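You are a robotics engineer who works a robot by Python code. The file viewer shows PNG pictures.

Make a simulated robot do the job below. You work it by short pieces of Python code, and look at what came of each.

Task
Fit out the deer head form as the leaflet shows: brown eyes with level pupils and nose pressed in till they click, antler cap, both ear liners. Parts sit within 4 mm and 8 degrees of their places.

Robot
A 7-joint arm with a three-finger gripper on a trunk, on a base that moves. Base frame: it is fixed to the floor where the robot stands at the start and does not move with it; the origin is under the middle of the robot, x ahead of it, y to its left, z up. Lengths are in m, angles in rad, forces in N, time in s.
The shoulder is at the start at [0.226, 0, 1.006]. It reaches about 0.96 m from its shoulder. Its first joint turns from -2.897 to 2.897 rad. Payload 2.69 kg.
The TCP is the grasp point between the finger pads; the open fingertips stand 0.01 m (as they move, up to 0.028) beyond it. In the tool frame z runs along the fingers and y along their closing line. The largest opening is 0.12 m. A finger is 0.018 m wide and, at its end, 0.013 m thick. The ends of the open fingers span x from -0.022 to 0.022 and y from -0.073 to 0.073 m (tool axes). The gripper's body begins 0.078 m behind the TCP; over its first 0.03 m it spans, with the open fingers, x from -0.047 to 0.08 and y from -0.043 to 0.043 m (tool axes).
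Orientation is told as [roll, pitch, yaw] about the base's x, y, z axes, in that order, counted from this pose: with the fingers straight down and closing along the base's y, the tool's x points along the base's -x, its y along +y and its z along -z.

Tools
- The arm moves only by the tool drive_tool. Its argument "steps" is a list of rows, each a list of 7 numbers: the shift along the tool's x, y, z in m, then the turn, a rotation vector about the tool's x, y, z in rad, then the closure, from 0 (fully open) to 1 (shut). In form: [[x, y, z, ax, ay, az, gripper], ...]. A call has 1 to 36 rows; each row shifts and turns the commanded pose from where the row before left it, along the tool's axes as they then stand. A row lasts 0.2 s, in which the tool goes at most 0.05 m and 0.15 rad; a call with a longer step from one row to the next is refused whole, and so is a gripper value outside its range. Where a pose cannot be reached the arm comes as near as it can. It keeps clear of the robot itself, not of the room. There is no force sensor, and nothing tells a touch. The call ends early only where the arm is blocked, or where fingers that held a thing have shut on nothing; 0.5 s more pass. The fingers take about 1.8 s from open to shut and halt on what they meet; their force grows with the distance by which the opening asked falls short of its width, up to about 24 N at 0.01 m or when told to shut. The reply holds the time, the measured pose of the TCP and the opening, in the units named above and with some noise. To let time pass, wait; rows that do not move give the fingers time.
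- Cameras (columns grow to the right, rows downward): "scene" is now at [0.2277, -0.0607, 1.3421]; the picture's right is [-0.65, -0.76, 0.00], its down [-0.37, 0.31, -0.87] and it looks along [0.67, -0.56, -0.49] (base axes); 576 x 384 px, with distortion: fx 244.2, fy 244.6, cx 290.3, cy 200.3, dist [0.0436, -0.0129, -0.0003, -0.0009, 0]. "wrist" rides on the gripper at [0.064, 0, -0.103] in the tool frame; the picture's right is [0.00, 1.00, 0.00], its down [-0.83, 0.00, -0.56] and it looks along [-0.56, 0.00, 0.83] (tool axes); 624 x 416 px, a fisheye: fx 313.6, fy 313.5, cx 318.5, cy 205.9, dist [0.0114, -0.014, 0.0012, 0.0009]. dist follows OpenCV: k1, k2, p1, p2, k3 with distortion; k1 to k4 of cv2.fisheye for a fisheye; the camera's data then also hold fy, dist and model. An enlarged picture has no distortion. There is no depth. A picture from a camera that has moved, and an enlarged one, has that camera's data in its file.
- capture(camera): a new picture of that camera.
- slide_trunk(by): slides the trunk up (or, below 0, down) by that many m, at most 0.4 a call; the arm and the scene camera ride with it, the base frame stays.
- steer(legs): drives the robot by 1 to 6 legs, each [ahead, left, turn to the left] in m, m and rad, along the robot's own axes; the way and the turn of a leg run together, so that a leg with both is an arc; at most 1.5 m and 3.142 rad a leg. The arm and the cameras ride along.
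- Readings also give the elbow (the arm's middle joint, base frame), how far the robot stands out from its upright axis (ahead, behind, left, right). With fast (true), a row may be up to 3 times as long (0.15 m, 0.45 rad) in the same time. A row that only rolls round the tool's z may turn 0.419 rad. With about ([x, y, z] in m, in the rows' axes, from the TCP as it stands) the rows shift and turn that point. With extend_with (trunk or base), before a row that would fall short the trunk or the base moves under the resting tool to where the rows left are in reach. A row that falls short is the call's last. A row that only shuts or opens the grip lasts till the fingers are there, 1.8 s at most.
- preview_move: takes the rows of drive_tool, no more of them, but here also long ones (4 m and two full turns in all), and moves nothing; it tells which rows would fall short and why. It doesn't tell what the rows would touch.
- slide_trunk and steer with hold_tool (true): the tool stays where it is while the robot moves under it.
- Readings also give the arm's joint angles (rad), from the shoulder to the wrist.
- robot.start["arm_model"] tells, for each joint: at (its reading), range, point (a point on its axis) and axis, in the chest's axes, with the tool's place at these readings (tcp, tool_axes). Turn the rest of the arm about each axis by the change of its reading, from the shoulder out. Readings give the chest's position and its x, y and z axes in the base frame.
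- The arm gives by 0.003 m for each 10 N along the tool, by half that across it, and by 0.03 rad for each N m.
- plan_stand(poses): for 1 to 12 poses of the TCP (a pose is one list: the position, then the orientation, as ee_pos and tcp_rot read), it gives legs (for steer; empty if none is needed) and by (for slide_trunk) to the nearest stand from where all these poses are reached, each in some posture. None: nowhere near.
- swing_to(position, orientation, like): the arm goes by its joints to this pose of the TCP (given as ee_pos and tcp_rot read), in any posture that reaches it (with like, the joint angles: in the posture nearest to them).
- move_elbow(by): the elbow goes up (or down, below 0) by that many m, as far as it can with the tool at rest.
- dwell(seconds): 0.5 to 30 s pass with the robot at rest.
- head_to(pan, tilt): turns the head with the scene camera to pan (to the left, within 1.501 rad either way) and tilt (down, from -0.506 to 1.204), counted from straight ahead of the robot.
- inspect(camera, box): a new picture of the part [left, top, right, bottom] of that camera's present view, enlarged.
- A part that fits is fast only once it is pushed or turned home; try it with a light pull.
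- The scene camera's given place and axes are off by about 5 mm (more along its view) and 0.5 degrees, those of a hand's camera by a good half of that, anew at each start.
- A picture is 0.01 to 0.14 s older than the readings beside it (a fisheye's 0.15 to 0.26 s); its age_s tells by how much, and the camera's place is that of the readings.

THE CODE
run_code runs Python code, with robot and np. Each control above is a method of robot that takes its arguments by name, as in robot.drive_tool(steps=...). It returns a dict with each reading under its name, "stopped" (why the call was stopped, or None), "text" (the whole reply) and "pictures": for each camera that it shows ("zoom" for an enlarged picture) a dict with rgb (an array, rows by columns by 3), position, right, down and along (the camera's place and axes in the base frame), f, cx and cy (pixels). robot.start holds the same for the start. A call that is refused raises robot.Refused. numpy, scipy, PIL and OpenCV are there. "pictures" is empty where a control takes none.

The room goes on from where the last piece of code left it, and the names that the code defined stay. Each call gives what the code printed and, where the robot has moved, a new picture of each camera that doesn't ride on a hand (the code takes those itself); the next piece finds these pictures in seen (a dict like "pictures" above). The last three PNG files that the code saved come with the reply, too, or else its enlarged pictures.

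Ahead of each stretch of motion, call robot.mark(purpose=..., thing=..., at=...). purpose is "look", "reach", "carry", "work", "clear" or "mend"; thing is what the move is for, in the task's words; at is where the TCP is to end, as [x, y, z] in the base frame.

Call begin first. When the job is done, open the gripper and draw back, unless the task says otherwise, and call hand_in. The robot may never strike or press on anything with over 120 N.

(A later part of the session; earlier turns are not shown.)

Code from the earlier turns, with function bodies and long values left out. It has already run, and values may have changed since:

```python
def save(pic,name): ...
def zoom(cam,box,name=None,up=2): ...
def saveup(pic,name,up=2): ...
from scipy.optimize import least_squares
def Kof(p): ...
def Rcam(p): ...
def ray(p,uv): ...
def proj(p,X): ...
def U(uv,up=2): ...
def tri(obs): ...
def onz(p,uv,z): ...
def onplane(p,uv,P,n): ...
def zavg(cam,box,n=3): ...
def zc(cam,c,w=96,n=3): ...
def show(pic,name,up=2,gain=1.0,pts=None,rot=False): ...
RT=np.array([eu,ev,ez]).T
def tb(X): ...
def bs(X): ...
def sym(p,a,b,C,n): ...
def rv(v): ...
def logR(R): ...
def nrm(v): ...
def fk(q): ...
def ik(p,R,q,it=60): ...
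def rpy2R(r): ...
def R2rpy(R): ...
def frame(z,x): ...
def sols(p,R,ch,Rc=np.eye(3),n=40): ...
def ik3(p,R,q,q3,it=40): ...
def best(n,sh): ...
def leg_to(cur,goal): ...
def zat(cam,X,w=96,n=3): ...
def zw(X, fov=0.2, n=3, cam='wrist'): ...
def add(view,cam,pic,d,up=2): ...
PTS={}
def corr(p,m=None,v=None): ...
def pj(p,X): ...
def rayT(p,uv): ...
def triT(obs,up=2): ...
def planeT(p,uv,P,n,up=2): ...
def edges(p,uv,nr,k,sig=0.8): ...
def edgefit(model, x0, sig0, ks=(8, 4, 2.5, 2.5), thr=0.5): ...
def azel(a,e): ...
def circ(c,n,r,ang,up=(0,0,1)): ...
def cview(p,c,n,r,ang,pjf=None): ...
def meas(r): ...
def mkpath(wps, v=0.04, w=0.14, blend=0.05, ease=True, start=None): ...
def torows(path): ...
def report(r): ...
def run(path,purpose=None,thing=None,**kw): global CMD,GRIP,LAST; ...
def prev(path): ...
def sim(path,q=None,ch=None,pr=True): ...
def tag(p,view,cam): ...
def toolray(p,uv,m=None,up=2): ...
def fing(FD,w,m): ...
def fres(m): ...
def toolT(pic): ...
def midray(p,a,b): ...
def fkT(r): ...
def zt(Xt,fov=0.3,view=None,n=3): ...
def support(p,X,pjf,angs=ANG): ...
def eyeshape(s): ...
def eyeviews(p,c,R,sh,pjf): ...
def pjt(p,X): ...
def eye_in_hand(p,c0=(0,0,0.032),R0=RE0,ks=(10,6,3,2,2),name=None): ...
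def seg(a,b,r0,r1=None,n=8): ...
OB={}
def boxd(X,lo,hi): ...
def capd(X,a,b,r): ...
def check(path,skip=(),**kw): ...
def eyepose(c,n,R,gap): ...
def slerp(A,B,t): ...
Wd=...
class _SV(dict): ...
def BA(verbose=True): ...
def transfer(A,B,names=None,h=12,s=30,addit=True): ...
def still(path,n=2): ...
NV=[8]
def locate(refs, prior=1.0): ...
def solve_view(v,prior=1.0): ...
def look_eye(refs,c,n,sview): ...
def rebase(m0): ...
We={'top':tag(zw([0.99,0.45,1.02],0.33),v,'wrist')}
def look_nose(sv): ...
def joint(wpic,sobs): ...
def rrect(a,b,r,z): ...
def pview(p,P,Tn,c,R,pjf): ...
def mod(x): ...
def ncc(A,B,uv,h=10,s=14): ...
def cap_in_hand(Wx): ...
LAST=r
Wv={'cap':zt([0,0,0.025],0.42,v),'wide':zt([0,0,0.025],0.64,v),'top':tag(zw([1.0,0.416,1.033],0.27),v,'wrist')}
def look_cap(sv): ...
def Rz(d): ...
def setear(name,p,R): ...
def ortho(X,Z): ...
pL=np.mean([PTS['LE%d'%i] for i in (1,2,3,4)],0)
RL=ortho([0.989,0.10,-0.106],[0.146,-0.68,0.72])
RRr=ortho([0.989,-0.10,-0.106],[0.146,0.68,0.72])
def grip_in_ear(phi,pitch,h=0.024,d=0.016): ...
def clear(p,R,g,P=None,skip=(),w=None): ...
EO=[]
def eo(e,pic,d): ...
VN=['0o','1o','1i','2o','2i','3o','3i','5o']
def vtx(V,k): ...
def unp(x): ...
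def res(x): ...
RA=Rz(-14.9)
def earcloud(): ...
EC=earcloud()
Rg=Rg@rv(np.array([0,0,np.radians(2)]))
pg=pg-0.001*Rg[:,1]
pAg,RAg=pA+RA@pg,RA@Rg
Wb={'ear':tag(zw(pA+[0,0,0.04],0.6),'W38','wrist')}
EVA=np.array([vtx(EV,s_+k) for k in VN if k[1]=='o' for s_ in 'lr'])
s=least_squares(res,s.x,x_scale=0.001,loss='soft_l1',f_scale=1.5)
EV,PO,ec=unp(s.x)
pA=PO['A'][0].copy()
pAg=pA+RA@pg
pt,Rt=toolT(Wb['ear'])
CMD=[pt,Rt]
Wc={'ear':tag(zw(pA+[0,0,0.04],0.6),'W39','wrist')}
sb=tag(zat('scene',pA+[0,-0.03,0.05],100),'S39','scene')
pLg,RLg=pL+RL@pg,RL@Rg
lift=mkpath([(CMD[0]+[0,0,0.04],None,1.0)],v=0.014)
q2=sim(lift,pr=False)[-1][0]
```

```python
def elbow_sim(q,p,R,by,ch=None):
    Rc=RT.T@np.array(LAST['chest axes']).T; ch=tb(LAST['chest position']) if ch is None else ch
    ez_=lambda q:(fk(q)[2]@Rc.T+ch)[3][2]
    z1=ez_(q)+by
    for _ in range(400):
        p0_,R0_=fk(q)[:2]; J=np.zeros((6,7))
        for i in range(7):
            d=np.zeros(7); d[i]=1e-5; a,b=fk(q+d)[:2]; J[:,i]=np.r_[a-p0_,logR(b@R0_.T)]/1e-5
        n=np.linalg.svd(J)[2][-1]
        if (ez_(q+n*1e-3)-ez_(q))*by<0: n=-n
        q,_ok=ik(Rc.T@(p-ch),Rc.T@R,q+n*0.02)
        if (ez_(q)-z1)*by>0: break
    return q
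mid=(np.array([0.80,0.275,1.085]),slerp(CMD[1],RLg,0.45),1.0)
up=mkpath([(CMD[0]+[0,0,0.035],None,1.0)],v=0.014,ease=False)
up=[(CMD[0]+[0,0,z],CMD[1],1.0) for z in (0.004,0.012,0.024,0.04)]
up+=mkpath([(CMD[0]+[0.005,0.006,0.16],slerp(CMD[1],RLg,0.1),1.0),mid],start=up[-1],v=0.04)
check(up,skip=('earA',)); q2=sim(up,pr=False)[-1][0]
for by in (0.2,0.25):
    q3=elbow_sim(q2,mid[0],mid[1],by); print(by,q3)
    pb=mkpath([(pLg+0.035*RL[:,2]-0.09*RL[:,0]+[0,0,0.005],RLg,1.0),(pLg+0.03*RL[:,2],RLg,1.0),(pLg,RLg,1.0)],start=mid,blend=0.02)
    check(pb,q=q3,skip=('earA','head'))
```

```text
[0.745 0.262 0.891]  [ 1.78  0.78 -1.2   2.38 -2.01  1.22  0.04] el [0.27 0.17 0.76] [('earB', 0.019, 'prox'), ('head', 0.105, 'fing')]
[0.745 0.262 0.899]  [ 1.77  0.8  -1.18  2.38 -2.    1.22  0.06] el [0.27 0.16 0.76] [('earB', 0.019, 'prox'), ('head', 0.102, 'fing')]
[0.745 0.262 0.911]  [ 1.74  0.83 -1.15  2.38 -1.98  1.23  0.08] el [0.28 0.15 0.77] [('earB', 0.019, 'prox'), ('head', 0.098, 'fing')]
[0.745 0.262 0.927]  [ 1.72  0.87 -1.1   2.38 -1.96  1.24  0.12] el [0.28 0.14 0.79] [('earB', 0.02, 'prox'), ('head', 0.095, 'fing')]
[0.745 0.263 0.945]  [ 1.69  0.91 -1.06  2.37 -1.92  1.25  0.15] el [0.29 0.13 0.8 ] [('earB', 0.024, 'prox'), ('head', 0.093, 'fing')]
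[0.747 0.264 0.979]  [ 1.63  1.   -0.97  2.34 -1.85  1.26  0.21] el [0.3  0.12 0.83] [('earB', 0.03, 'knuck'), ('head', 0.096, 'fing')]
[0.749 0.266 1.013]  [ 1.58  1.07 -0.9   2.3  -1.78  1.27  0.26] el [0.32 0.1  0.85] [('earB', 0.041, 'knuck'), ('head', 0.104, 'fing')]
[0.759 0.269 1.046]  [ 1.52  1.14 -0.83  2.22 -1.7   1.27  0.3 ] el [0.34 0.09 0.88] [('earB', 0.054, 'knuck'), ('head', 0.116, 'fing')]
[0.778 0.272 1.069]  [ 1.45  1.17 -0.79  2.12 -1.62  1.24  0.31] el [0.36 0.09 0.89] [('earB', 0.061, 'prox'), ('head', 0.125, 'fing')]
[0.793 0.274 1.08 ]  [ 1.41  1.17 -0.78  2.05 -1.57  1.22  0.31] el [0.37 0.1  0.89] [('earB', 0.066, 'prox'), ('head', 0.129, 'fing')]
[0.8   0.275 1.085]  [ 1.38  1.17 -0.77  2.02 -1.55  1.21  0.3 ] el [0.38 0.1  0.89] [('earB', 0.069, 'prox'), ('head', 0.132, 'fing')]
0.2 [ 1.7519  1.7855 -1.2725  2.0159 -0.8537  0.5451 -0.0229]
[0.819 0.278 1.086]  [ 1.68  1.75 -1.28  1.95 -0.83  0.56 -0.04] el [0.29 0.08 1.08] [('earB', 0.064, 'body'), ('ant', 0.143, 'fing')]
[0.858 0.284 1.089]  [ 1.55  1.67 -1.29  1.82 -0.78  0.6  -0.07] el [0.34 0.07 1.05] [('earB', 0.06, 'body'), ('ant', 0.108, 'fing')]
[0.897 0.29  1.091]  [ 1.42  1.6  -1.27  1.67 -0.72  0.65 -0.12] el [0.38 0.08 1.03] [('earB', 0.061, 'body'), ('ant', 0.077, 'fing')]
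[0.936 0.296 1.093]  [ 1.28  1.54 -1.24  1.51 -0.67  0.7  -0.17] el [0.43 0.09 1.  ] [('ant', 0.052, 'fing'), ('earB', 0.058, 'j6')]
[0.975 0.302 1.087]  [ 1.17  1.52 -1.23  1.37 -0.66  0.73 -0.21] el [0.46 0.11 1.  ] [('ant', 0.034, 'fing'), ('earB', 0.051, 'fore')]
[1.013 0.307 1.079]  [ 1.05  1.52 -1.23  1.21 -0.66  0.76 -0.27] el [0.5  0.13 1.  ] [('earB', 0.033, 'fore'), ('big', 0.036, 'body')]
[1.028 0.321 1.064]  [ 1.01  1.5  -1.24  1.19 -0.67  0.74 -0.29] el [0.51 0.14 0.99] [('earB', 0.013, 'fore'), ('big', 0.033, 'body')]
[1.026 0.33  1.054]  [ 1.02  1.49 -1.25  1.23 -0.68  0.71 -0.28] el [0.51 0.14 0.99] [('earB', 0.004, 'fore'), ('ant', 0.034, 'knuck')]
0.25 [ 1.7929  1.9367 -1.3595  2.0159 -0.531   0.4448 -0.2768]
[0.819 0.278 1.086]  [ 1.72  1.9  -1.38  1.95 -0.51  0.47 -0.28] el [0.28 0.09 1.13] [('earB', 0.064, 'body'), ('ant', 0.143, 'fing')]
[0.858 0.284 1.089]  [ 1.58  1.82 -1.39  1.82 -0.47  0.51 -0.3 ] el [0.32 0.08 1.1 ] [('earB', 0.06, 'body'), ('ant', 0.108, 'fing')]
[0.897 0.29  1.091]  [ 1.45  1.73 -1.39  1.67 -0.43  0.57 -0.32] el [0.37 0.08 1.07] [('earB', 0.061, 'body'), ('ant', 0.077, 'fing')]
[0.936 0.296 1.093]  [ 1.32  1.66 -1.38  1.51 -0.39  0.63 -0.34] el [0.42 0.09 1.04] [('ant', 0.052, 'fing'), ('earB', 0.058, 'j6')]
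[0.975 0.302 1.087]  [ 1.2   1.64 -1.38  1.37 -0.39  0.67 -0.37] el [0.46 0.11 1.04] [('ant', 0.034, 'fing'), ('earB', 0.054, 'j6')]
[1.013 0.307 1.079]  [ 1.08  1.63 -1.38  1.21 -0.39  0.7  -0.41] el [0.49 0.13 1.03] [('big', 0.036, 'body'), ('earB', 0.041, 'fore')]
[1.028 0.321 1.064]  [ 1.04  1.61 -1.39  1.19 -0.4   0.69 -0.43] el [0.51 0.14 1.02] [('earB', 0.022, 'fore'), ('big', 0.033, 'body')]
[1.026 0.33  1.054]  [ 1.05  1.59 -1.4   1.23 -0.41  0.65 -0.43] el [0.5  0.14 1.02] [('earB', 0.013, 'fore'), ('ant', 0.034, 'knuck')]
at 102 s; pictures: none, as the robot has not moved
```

```python
mid=(pLg+0.035*RL[:,2]-0.105*RL[:,0]+[0,0,0.005],RLg,1.0)
up=[(CMD[0]+[0,0,z],CMD[1],1.0) for z in (0.004,0.012,0.024,0.04)]
up+=mkpath([(CMD[0]+[0.015,0.008,0.19],slerp(CMD[1],RLg,0.15),1.0),mid],start=up[-1],v=0.04,blend=0.09)
check(up,skip=('earA',)); q2=sim(up,pr=False)[-1][0]; prev(up)
for by in (0.22,0.28):
    q3=elbow_sim(q2,mid[0],mid[1],by); print(by,q3)
    pb=mkpath([(pLg+0.03*RL[:,2],RLg,1.0),(pLg,RLg,1.0)],start=mid,blend=0.02)
    check(pb,q=q3,skip=('earA','head'))
# held ear against the other things
def earclear(p,R,skip=('earA',)):
    X=(EC-pg)@Rg@R.T+p
    return {k:round(float((np.linalg.norm(X[:,None]-O[None,:,:3],axis=2)-O[None,:,3]).min()),3) for k,O in OB.items() if k not in skip and k!='leaf'}
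for p,R,g in up[3:]+pb: print(p.round(3),earclear(p,R))
```

```text
[0.745 0.262 0.891]  [ 1.78  0.78 -1.2   2.38 -2.01  1.22  0.04] el [0.27 0.17 0.76] [('earB', 0.019, 'prox'), ('head', 0.105, 'fing')]
[0.745 0.262 0.899]  [ 1.77  0.8  -1.18  2.38 -2.    1.22  0.06] el [0.27 0.16 0.76] [('earB', 0.019, 'prox'), ('head', 0.102, 'fing')]
[0.745 0.262 0.911]  [ 1.74  0.83 -1.15  2.38 -1.98  1.23  0.08] el [0.28 0.15 0.77] [('earB', 0.019, 'prox'), ('head', 0.098, 'fing')]
[0.745 0.262 0.927]  [ 1.72  0.87 -1.1   2.38 -1.96  1.24  0.12] el [0.28 0.14 0.79] [('earB', 0.02, 'prox'), ('head', 0.095, 'fing')]
[0.747 0.263 0.946]  [ 1.68  0.92 -1.05  2.36 -1.92  1.25  0.16] el [0.29 0.13 0.8 ] [('earB', 0.023, 'prox'), ('head', 0.093, 'fing')]
[0.75  0.265 0.984]  [ 1.62  1.01 -0.96  2.33 -1.84  1.26  0.22] el [0.31 0.11 0.83] [('earB', 0.03, 'knuck'), ('head', 0.096, 'fing')]
[0.756 0.267 1.021]  [ 1.56  1.09 -0.88  2.27 -1.76  1.27  0.27] el [0.32 0.1  0.86] [('earB', 0.043, 'knuck'), ('head', 0.104, 'fing')]
[0.772 0.271 1.054]  [ 1.48  1.16 -0.82  2.18 -1.68  1.26  0.3 ] el [0.35 0.09 0.88] [('earB', 0.056, 'prox'), ('head', 0.116, 'fing')]
[0.801 0.276 1.076]  [ 1.4   1.18 -0.79  2.05 -1.61  1.22  0.31] el [0.38 0.1  0.89] [('earB', 0.065, 'prox'), ('head', 0.122, 'fing')]
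[0.832 0.281 1.085]  [ 1.31  1.18 -0.78  1.93 -1.55  1.18  0.29] el [0.4  0.11 0.89] [('earB', 0.064, 'body'), ('head', 0.118, 'fing')]
[0.863 0.286 1.089]  [ 1.23  1.17 -0.76  1.81 -1.48  1.14  0.25] el [0.43 0.12 0.89] [('earB', 0.061, 'body'), ('ant', 0.104, 'fing')]
[0.894 0.291 1.092]  [ 1.14  1.16 -0.74  1.68 -1.41  1.1   0.21] el [0.46 0.13 0.88] [('earB', 0.06, 'body'), ('ant', 0.078, 'fing')]
[0.916 0.294 1.095]  [ 1.08  1.16 -0.71  1.59 -1.36  1.08  0.17] el [0.47 0.14 0.88] [('ant', 0.063, 'fing'), ('earB', 0.065, 'wr')]
[0.927 0.296 1.096]  [ 1.05  1.16 -0.7   1.54 -1.33  1.08  0.15] el [0.48 0.15 0.88] [('ant', 0.056, 'fing'), ('earB', 0.057, 'fore')]
every row is in reach
0.22 [ 1.3594  1.855  -1.5758  1.5367  0.121   0.6109 -0.6913]
[0.943 0.298 1.093]  [ 1.31  1.85 -1.59  1.48  0.12  0.62 -0.69] el [0.42 0.1  1.1 ] [('ant', 0.049, 'fing'), ('earB', 0.054, 'j6')]
[0.976 0.302 1.086]  [ 1.21  1.83 -1.62  1.37  0.11  0.64 -0.7 ] el [0.45 0.12 1.1 ] [('ant', 0.034, 'fing'), ('earB', 0.054, 'j6')]
[1.009 0.307 1.08 ]  [ 1.11  1.81 -1.65  1.23  0.1   0.67 -0.7 ] el [0.48 0.13 1.09] [('big', 0.038, 'body'), ('ant', 0.041, 'fing')]
[1.027 0.322 1.063]  [ 1.05  1.78 -1.66  1.19  0.09  0.65 -0.72] el [0.5  0.14 1.08] [('big', 0.033, 'body'), ('earB', 0.034, 'fore')]
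[1.026 0.33  1.054]  [ 1.05  1.77 -1.66  1.23  0.09  0.62 -0.73] el [0.5  0.14 1.07] [('earB', 0.026, 'fore'), ('ant', 0.034, 'knuck')]
0.28 [ 1.3345  2.0556 -1.7953  1.5367  0.5841  0.6814 -1.007 ]
[0.943 0.298 1.093]  [ 1.28  2.04 -1.82  1.48  0.58  0.69 -1.  ] el [0.42 0.13 1.16] [('ant', 0.049, 'fing'), ('earB', 0.054, 'j6')]
[0.976 0.302 1.086]  [ 1.18  2.01 -1.86  1.37  0.56  0.7  -0.98] el [0.45 0.14 1.15] [('ant', 0.034, 'fing'), ('earB', 0.054, 'j6')]
[1.009 0.307 1.08 ]  [ 1.07  1.98 -1.9   1.23  0.54  0.73 -0.95] el [0.48 0.15 1.14] [('big', 0.038, 'body'), ('ant', 0.041, 'fing')]
[1.027 0.322 1.063]  [ 1.01  1.95 -1.92  1.19  0.53  0.7  -0.97] el [0.5  0.16 1.12] [('big', 0.033, 'body'), ('ant', 0.041, 'knuck')]
[1.026 0.33  1.054]  [ 1.02  1.94 -1.91  1.23  0.54  0.68 -0.99] el [0.5  0.16 1.12] [('ant', 0.034, 'knuck'), ('earB', 0.037, 'fore')]
[0.745 0.262 0.927] {'big': 0.209, 'ant': 0.23, 'earB': 0.043, 'head': 0.104}
[0.747 0.263 0.946] {'big': 0.208, 'ant': 0.226, 'earB': 0.048, 'head': 0.108}
[0.75  0.265 0.984] {'big': 0.206, 'ant': 0.211, 'earB': 0.056, 'head': 0.107}
[0.756 0.267 1.021] {'big': 0.202, 'ant': 0.198, 'earB': 0.065, 'head': 0.11}
[0.772 0.271 1.054] {'big': 0.193, 'ant': 0.179, 'earB': 0.082, 'head': 0.115}
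[0.801 0.276 1.076] {'big': 0.18, 'ant': 0.155, 'earB': 0.106, 'head': 0.114}
[0.832 0.281 1.085] {'big': 0.166, 'ant': 0.13, 'earB': 0.128, 'head': 0.105}
[0.863 0.286 1.089] {'big': 0.138, 'ant': 0.108, 'earB': 0.148, 'head': 0.093}
[0.894 0.291 1.092] {'big': 0.11, 'ant': 0.082, 'earB': 0.171, 'head': 0.081}
[0.916 0.294 1.095] {'big': 0.094, 'ant': 0.063, 'earB': 0.189, 'head': 0.075}
[0.927 0.296 1.096] {'big': 0.087, 'ant': 0.055, 'earB': 0.198, 'head': 0.074}
[0.943 0.298 1.093] {'big': 0.082, 'ant': 0.046, 'earB': 0.211, 'head': 0.068}
[0.976 0.302 1.086] {'big': 0.082, 'ant': 0.037, 'earB': 0.238, 'head': 0.04}
[1.009 0.307 1.08 ] {'big': 0.094, 'ant': 0.044, 'earB': 0.267, 'head': 0.021}
[1.027 0.322 1.063] {'big': 0.112, 'ant': 0.043, 'earB': 0.284, 'head': 0.003}
[1.026 0.33  1.054] {'big': 0.117, 'ant': 0.038, 'earB': 0.283, 'head': -0.006}
at 102 s; pictures: scene
```

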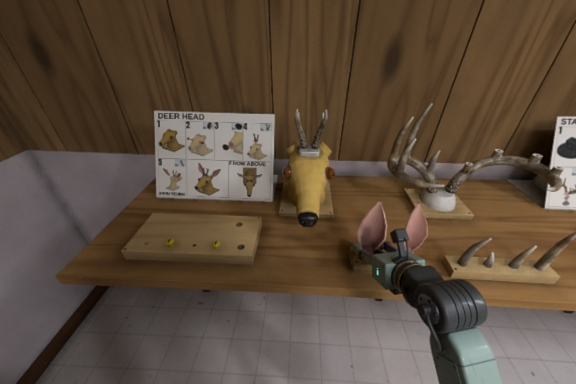

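```python
r=run(still(up),'carry','ear liner')
Wg={'ear':zt([0.01,0,0.014],0.62,'W40')}; NV[0]=41
show(Wg['ear'],'a.png',gain=1.6)
pt,Rt=toolT(Wg['ear']); pe=pt-Rt@Rg.T@pg; print('tool',pt-CMD[0],logR(Rt@CMD[1].T),pe)
S40={'peg':tag(zat('scene',pe,52),'S40','scene')}; show(S40['peg'],'b.png',gain=1.7)
f=robot.capture(camera='wrist')['pictures']['wrist']; show(f,'c.png',gain=1.5)
```

```text
t 104.9 stopped None | tcp [0.9285 0.2963 1.0954] err mm [ 1.5  0.5 -0.3] mrad [ 3.6 -0.9  0.8] grip 0.0399 
  q [1.045, 1.157, -0.703, 1.532, -1.323, 1.073, 0.148] elbow [0.4824 0.1474 0.884 ] chest [0.1932 0.4301 1.0044]
tool [ 0.0017 -0.0004  0.0001] [-0.0009 -0.0024  0.0015] [0.9347 0.3247 1.0726]
at 105 s; pictures: scene, a.png, b.png, c.png
```

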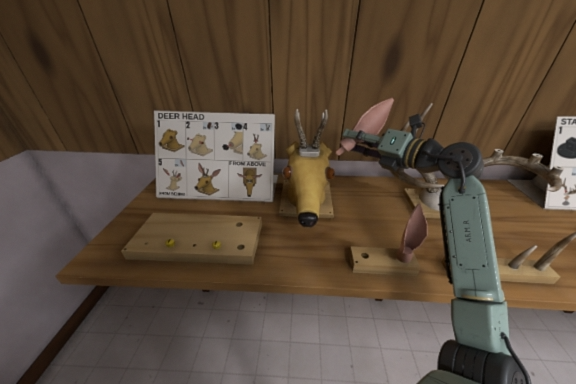

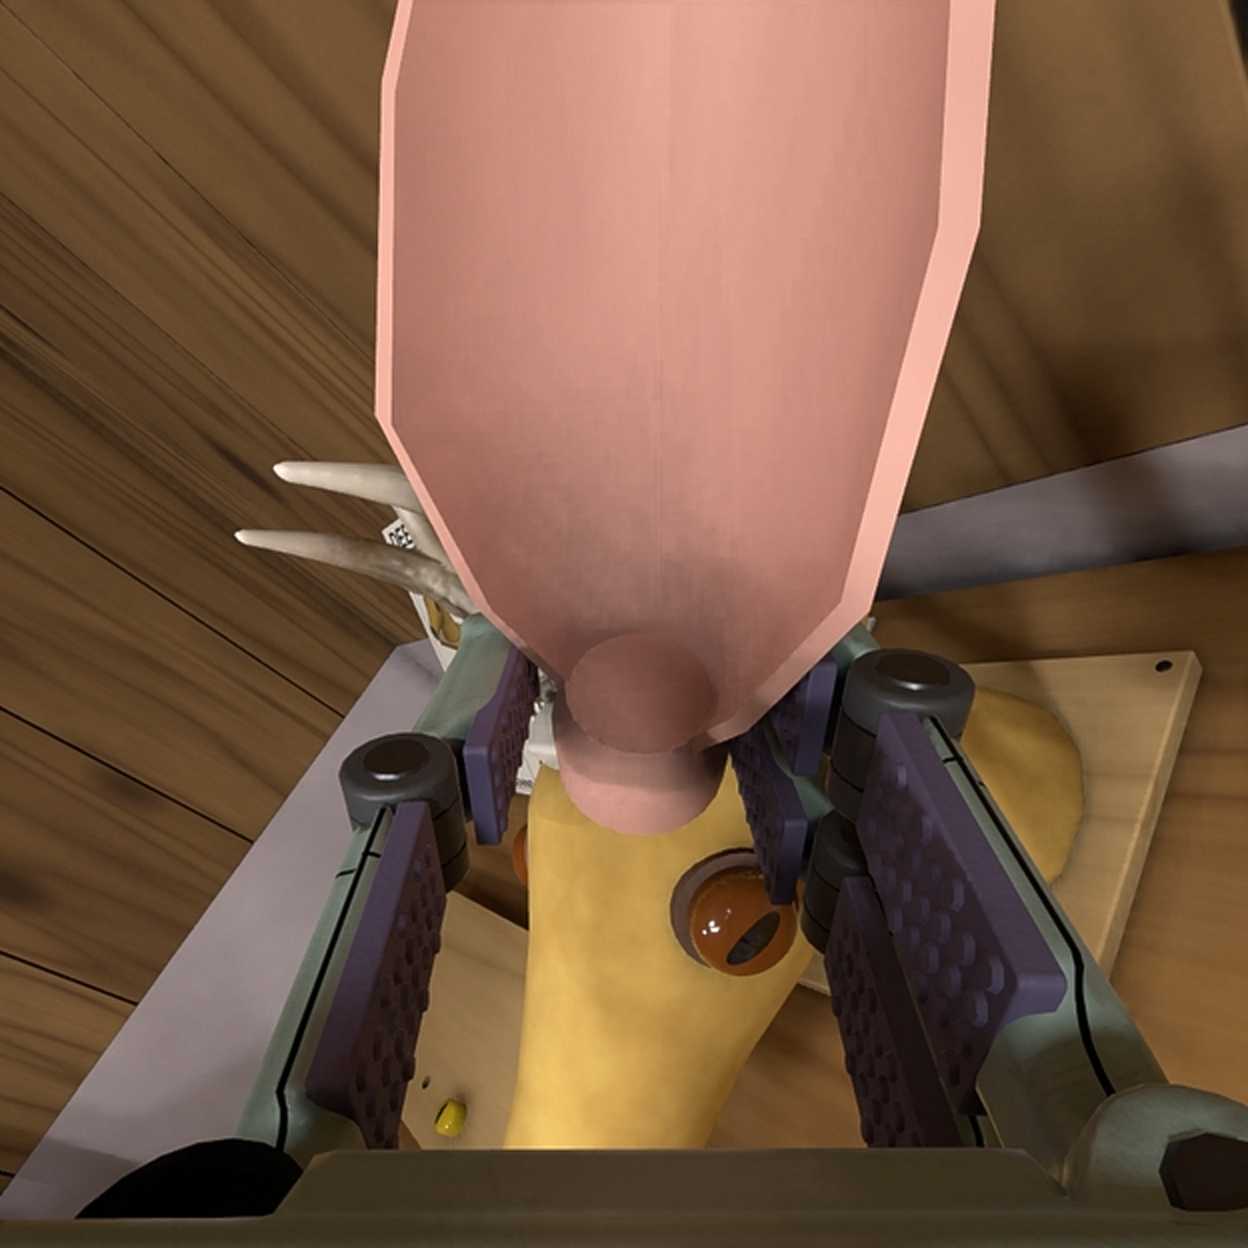

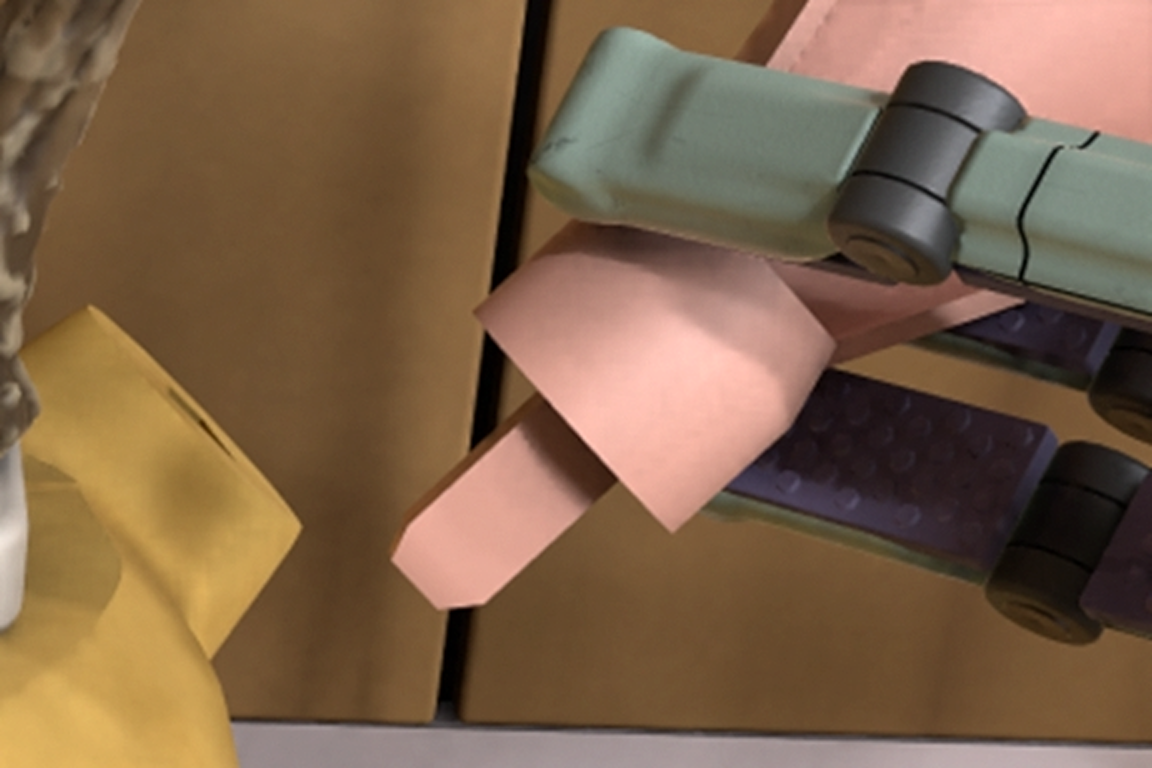

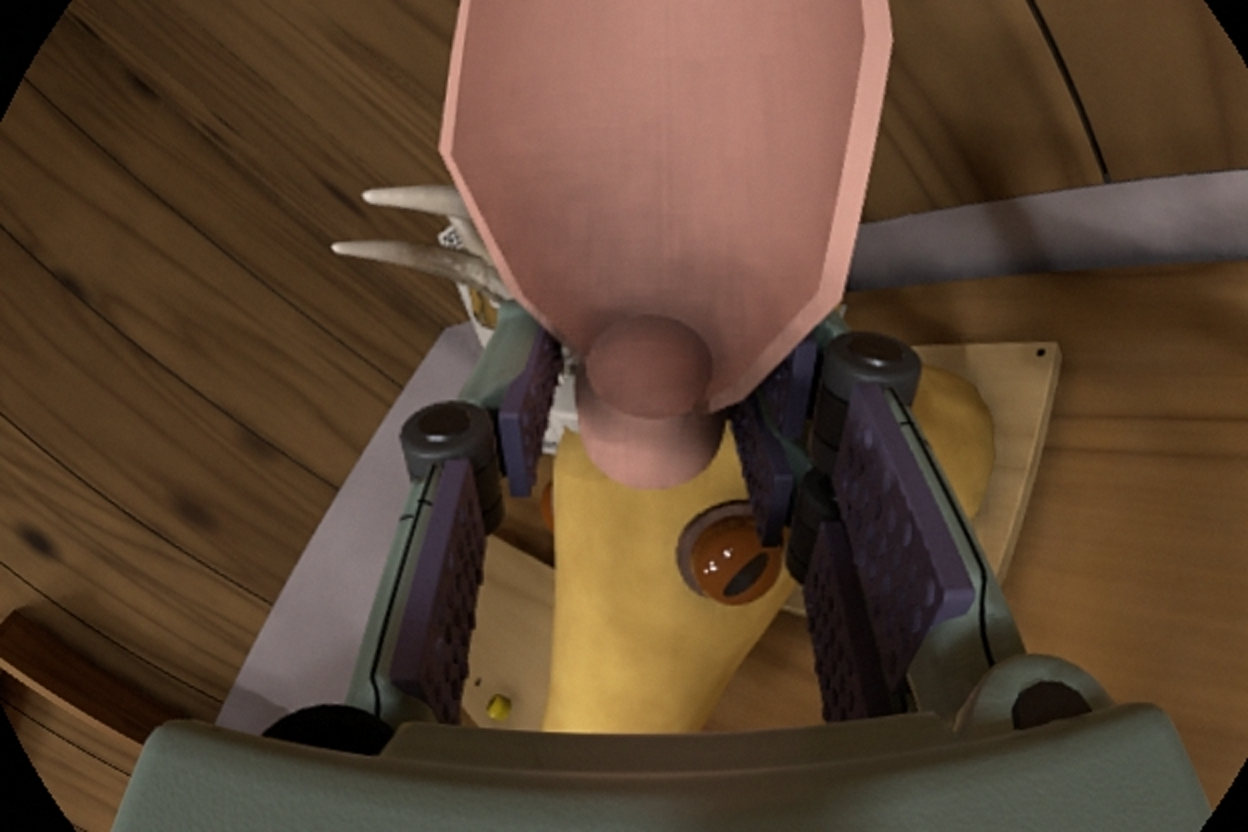

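```python
def fit_ear_tool(pic,d,circ,p0,R0):
    def res(x):
        p=p0+x[:3]; R=rv(x[3:])@R0; o=[]
        for k,uv in d.items(): o+=list((pjt(pic,p+R@vtx(EV,k))[0]-U(uv,2))/0.7)
        for l,uv in circ:
            oo,dd=toolray(pic,uv); P=p+R[:,2]*ec[2]*l; X=oo+dd*((P-oo)@R[:,2])/(dd@R[:,2]); o.append((np.linalg.norm(X-P)-ec[l])/0.00025)
        return np.array(o)
    s=least_squares(res,np.zeros(6),x_scale=0.001,loss='soft_l1',f_scale=1.5); sd=np.sqrt(np.diag(np.linalg.inv(s.jac.T@s.jac)))
    print('rms',np.sqrt(np.mean(s.fun**2)).round(2),'shift mm',(s.x[:3]*1e3).round(2),'deg',np.degrees(s.x[3:]).round(2),'sd',(sd[:3]*1e3).round(2),np.degrees(sd[3:]).round(2))
    return p0+s.x[:3],rv(s.x[3:])@R0
dE=dict(l2o=(375,414),l2i=(392,425),l3i=(396,90),r3o=(980,229),r3i=(938,229),r2o=(872,610),r2i=(841,601),l1o=(477,605),l1i=(493,610),r1o=(746,731),r1i=(725,720),r0o=(695,752))
cE=[(1,uv) for uv in [(570,690),(580,725),(605,745),(645,753),(680,746),(716,692),(700,655),(645,634),(590,652)]]+[(0,uv) for uv in [(562,785),(580,812),(610,830),(645,834),(680,826),(706,805),(721,778)]]
ET=fit_ear_tool(Wg['ear'],dE,cE,-Rg.T@pg,Rg.T)
pe,Re=pt+Rt@ET[0],Rt@ET[1]; print(pe,'ear vs socket deg',np.degrees(logR(RL.T@Re)))
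for uv in [(540,392),(618,478),(408,523),(485,604),(391,560),(443,610)]:
    print(uv,(Re.T@(planeT(S40['peg'],uv,pe-0.0065*Re[:,0],Re[:,0])-pe)*1e3).round(1))
ring=lambda r,n=24:np.array([[r*np.cos(a),r*np.sin(a),0] for a in np.linspace(0,2*np.pi,n,endpoint=False)])
LEs=np.array([PTS['LE%d'%i] for i in (1,2,3,4)]); REs=np.array([PTS['RE%d'%i] for i in (1,2,3,4)]); pL=LEs.mean(0); pRr=REs.mean(0)
print(((LEs-pL)@RL*1e3).round(2),((REs-pRr)@RRr*1e3).round(2))
show(S40['peg'],'a.png',gain=1.7,pts=pj(S40['peg'],np.r_[ring(0.018)@Re.T+pe,ring(0.022)@RL.T+pL,LEs]))
print(list(PTS))
show(Wg['ear'],'b.png',gain=1.6,pts=np.r_[pjt(Wg['ear'],np.r_[EVA,ring(0.018)]@ET[1].T+ET[0]),pj(Wg['ear'],np.array([PTS[k] for k in PTS if k[0]=='h']))])
```

```text
rms 2.31 shift mm [ 0.64 -0.66  1.02] deg [-0.01  0.08  1.68] sd [0.1  0.12 0.12] [0.18 0.1  0.09]
[0.9355 0.3255 1.0734] ear vs socket deg [ 1.2682  0.638  -0.6048]
(540, 392) [-6.5  6.9 -0.3]
(618, 478) [-6.5 -8.  -0.4]
(408, 523) [ -6.5   6.  -21.6]
(485, 604) [ -6.5  -8.5 -21.5]
(391, 560) [ -6.5   4.  -26. ]
(443, 610) [ -6.5  -5.4 -25.6]
[[-6.56  7.34  0.01]
 [ 6.84  3.54 -0.03]
 [ 6.61 -3.6  -0.05]
 [-6.89 -7.27  0.08]] [[-6.79 -7.36  0.05]
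 [ 6.92 -3.53 -0.05]
 [ 6.73  3.52 -0.1 ]
 [-6.86  7.37  0.1 ]]
['eL', 'eR', 'tFL', 'tFR', 'tBR', 'tBL', 'nTL', 'nTR', 'nBR', 'nBL', 'hFR', 'trayS2', 'trayS1', 'trayC1', 'trayC1b', 'trayC3', 'b1a', 'b1b', 'b2a', 'b2b', 'earS1', 'earC1', 'earC1b', 'earC2', 'earC2b', 'earC3', 'A_l', 'A_r', 'A_rb', 'B_l', 'B_r', 'B_lb', 'B_rb', 'A_t', 'B_t', 'hBL', 'y2a', 'y2b', 'y1a', 'y1b', 'f1', 'f2', 'antL', 'antR', 'antLb', 'antRb', 'f3', 'f4', 'hBR', 'trayC2', 'hFL', 'f6', 'LE1', 'LE2', 'LE3', 'LE4', 'hole2', 'f7', 'RE1', 'RE2', 'RE3', 'RE4', 'earS2', 'trayC4', 'no1', 'no2', 'lfTL', 'lfBL', 'holeN']
at 105 s; pictures: a.png, b.png
```

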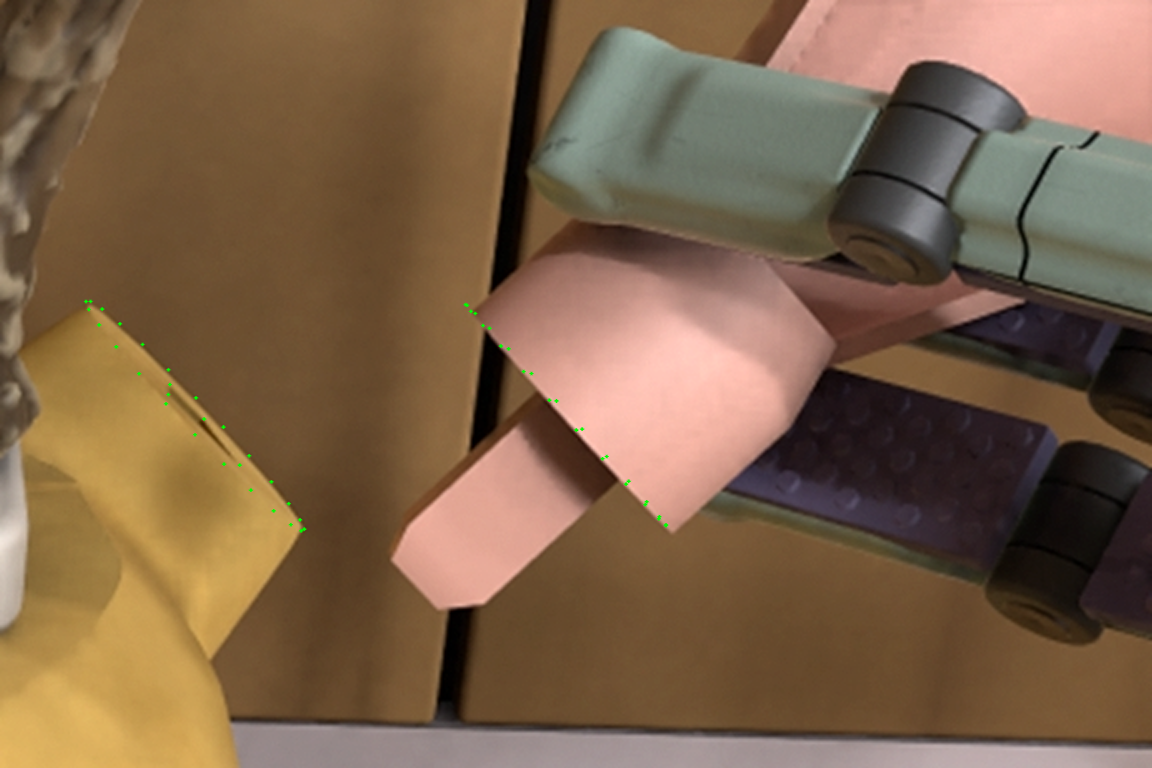

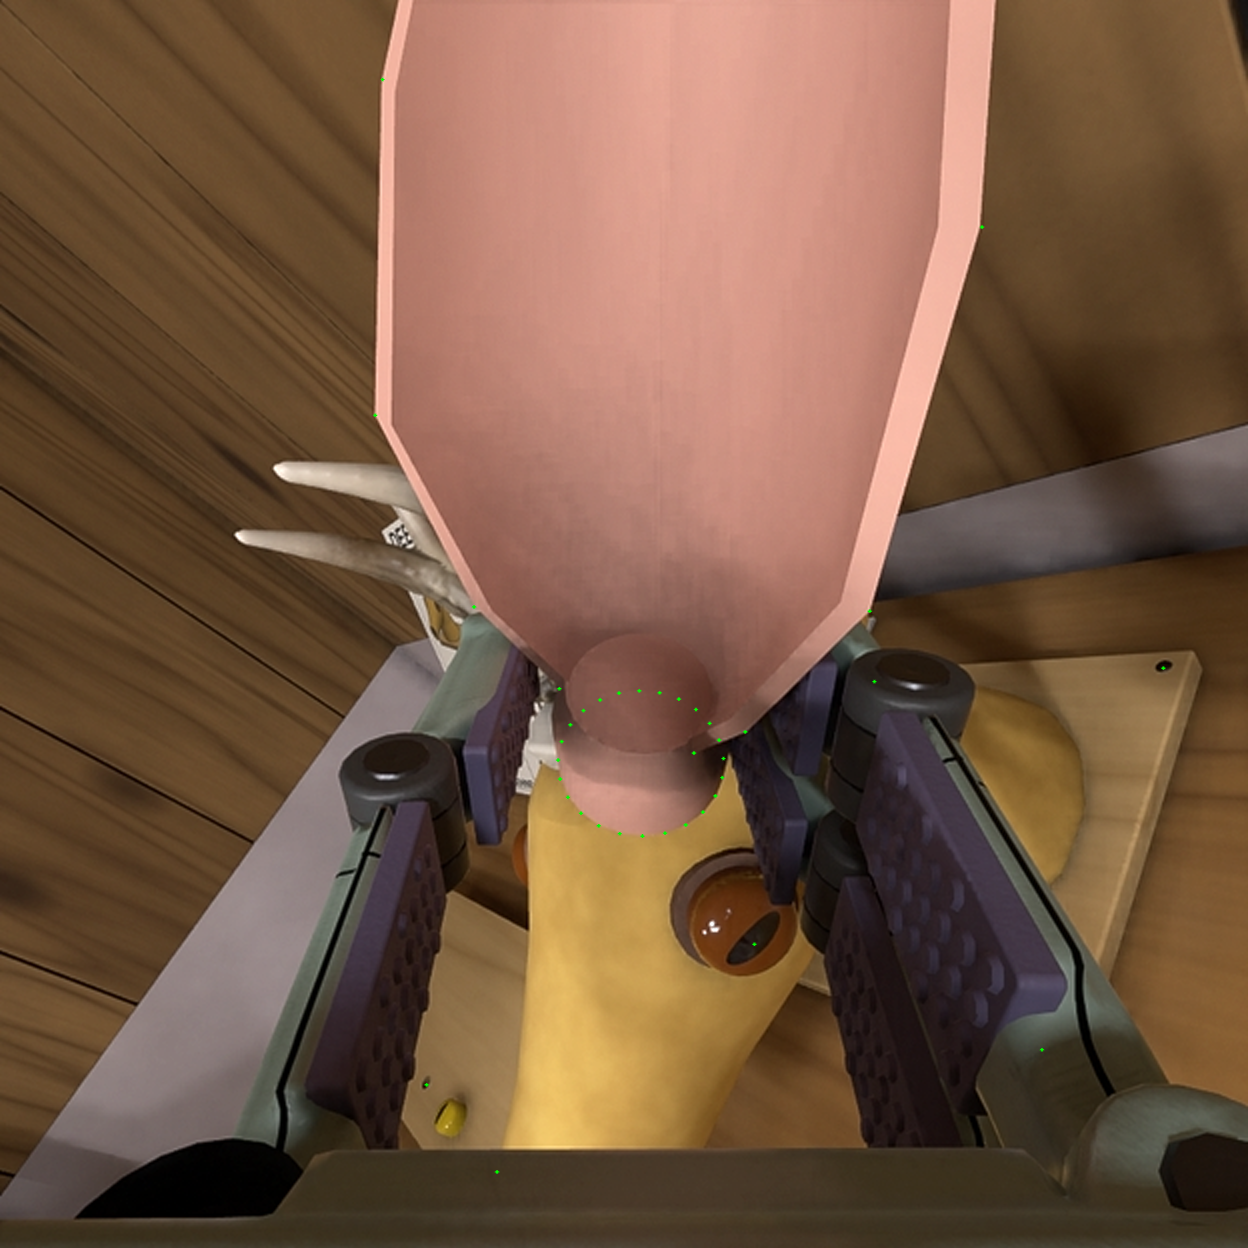

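```python
def crop(pic,X,half,name,up,gain=1.6,pts=None):
    c=np.round(pj(pic,X)[0]).astype(int); H,W=pic['rgb'].shape[:2]
    x0,y0=max(0,c[0]-half),max(0,c[1]-half); q=dict(pic); q['rgb']=pic['rgb'][y0:c[1]+half,x0:c[0]+half]; q['cx']=pic['cx']-x0; q['cy']=pic['cy']-y0
    show(q,name,up=up,gain=gain,pts=None if pts is None else pj(q,pts)); return q
PL=np.r_[ring(0.022,36)@RL.T+pL,LEs]; PR=np.r_[ring(0.022,36)@RRr.T+pRr,REs]
for nm,pic,X in [('Wd ear',Wd['ear'],pL),('Wd top',Wd['top'],pL),('We ear',We['ear'],pRr),('Wv top',Wv['top'],pL)]:
    c=tb(corr(pic)['position']); print(nm,c,'mm/px',np.linalg.norm(c-X)/pic['f']*1e3)
q1=crop(Wd['ear'],pL,300,'a.png',2,pts=PL); q2=crop(We['ear'],pRr,300,'b.png',2,pts=PR); show(Wv['top'],'c.png',gain=1.6,pts=pj(Wv['top'],np.r_[PL,PR]))
```

```text
Wd ear [0.8512 0.208  1.0915] mm/px 0.13611421835834805
Wd top [0.8512 0.208  1.0915] mm/px 0.24644432184897624
We ear [0.8674 0.6099 1.104 ] mm/px 0.12011727747262348
Wv top [0.8969 0.4237 1.2519] mm/px 0.27822840792617254
at 105 s; pictures: a.png, b.png, c.png
```

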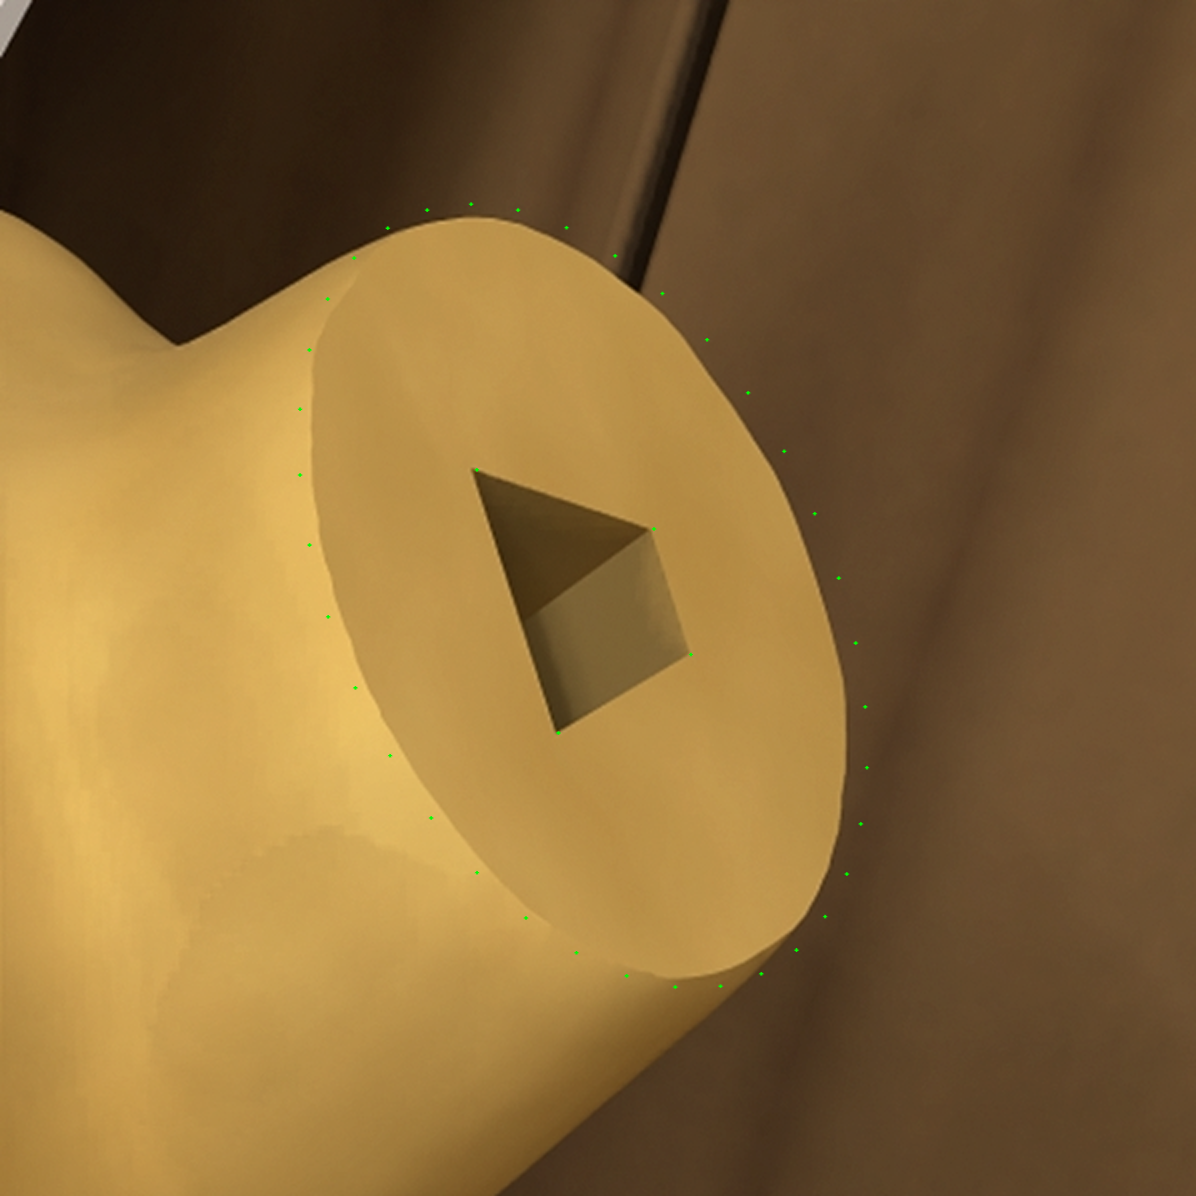

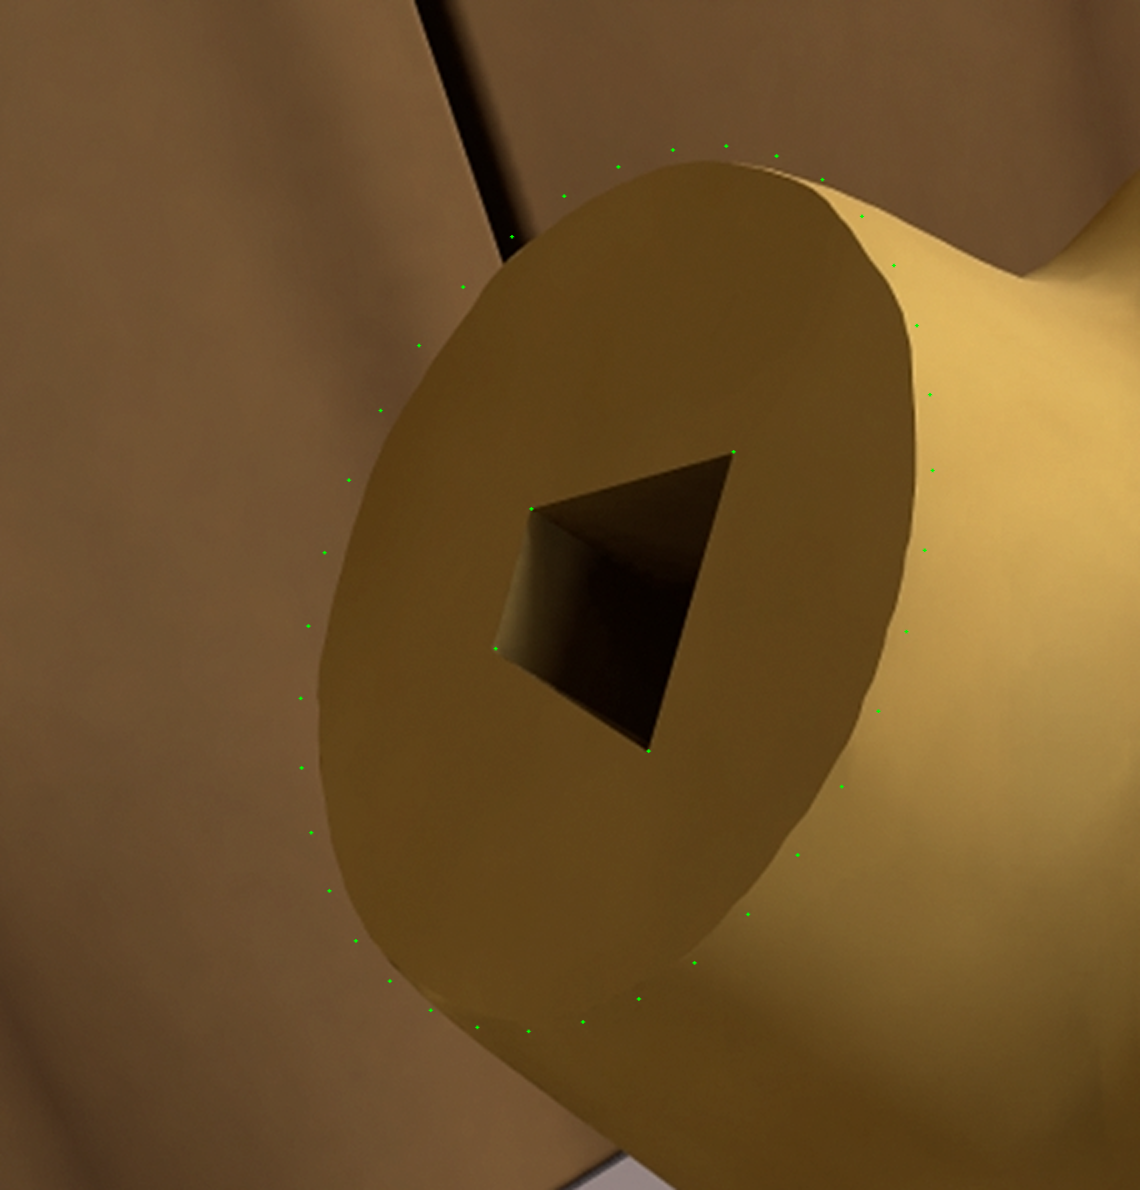

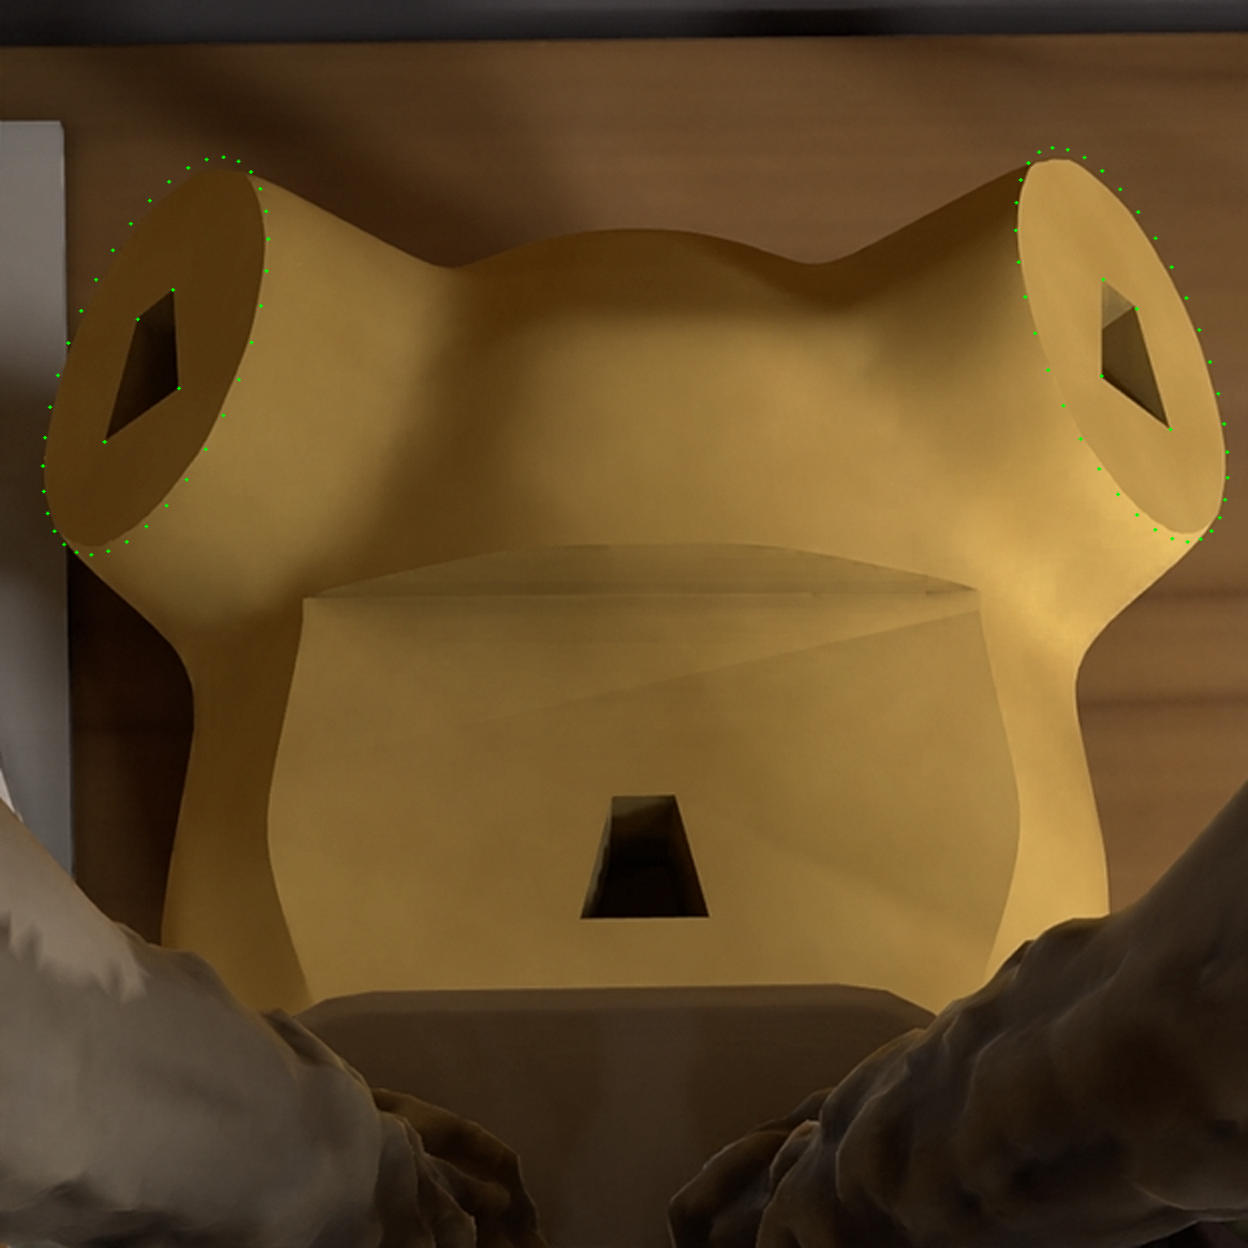

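```python
RL=RL@Rz(-0.7); RRr=RRr@Rz(0.5)
def tool_for(p,R,ET): Rt=R@ET[1].T; return p-Rt@ET[0],Rt
pLg,RLg=tool_for(pL,RL,ET); pre=pLg+0.031*RL[:,2]
robot.mark(purpose='carry',thing='ear liner',at=[float(x) for x in bs(pre)])
r=robot.move_elbow(by=0.26); LAST=r; report(r); print(r['text'][:200])
w=zt([0.01,0,0.014],0.62,'W41',n=1); NV[0]=42; pt,Rt=toolT(w); print('tool',pt-CMD[0],logR(Rt@CMD[1].T))
CMD=[pt,Rt]
path=mkpath([(pre-0.03*RL[:,0]+0.003*RL[:,2],RLg,1.0),(pre,RLg,1.0)],v=0.028,blend=0.02); check(path+[(pLg,RLg,1.0)],skip=('earA','head'))
```

```text
t 107.2 stopped None | tcp [0.9283 0.296  1.0956] err mm [ 1.3  0.2 -0.1] mrad [ 2.4 -2.5  1.8] grip 0.0399 
  q [1.344, 1.984, -1.726, 1.536, 0.447, 0.648, -0.925] elbow [0.4038 0.1163 1.1475] chest [0.1928 0.4315 1.0087]
time: 107.2
ee_pos: [0.7613, -0.6081, 1.0956]
tcp_rot: [-1.444, 0.824, 1.466]
grip_width: 0.0399
joint angles: [1.344, 1.984, -1.726, 1.536, 0.447, 0.648, -0.925]
elbow: [0.3208, -0.2714, 1.1475]
trun
tool [ 0.0016 -0.0008  0.0011] [-0.0002 -0.0019  0.0018]
[0.942 0.297 1.094]  [ 1.3   1.98 -1.74  1.48  0.44  0.66 -0.92] el [0.42 0.12 1.15] [('ant', 0.05, 'fing'), ('earB', 0.056, 'j6')]
[0.968 0.3   1.089]  [ 1.22  1.96 -1.78  1.39  0.42  0.67 -0.92] el [0.44 0.13 1.14] [('ant', 0.037, 'fing'), ('earB', 0.055, 'j6')]
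[0.994 0.304 1.083]  [ 1.14  1.94 -1.81  1.3   0.41  0.68 -0.91] el [0.47 0.14 1.13] [('ant', 0.036, 'fing'), ('big', 0.048, 'body')]
[1.02  0.308 1.078]  [ 1.05  1.92 -1.84  1.19  0.39  0.71 -0.9 ] el [0.49 0.15 1.12] [('big', 0.033, 'body'), ('ant', 0.047, 'fing')]
[1.029 0.309 1.077]  [ 1.02  1.91 -1.85  1.14  0.39  0.72 -0.89] el [0.5  0.16 1.12] [('big', 0.028, 'body'), ('ant', 0.052, 'knuck')]
[1.025 0.33  1.054]  [ 1.04  1.88 -1.83  1.24  0.4   0.64 -0.94] el [0.5  0.15 1.11] [('ant', 0.033, 'knuck'), ('earB', 0.036, 'fore')]
at 107 s; pictures: scene, 897_zoom.png
```

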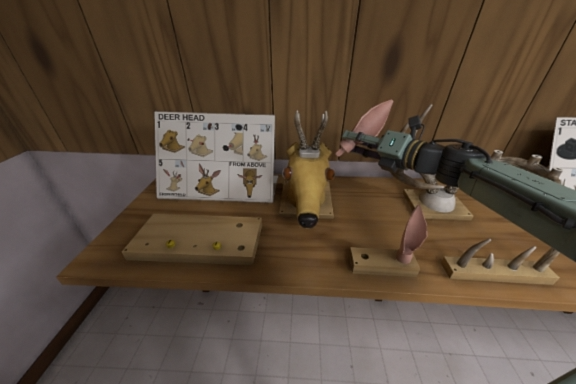

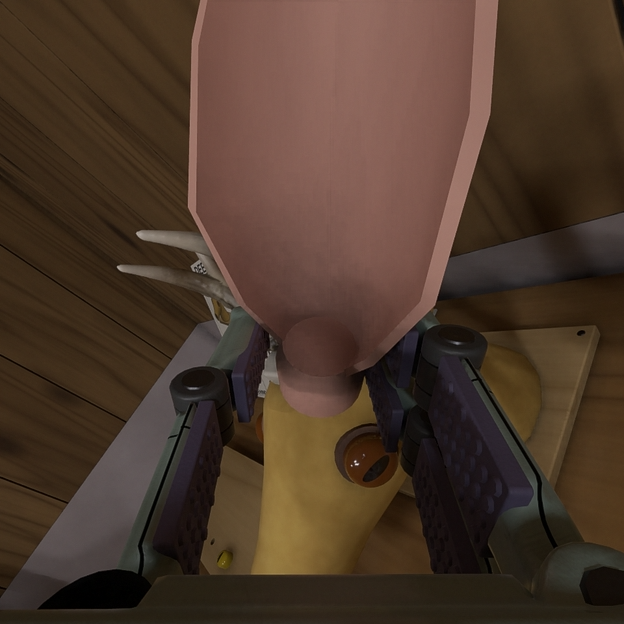

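```python
sb=tag(zat('scene',np.array([0.99,0.17,1.06]),150),'S41','scene'); show(sb,'a.png',gain=1.7,pts=pj(sb,OB['big'][:,:3]))
```

```text
at 107 s; pictures: a.png
```

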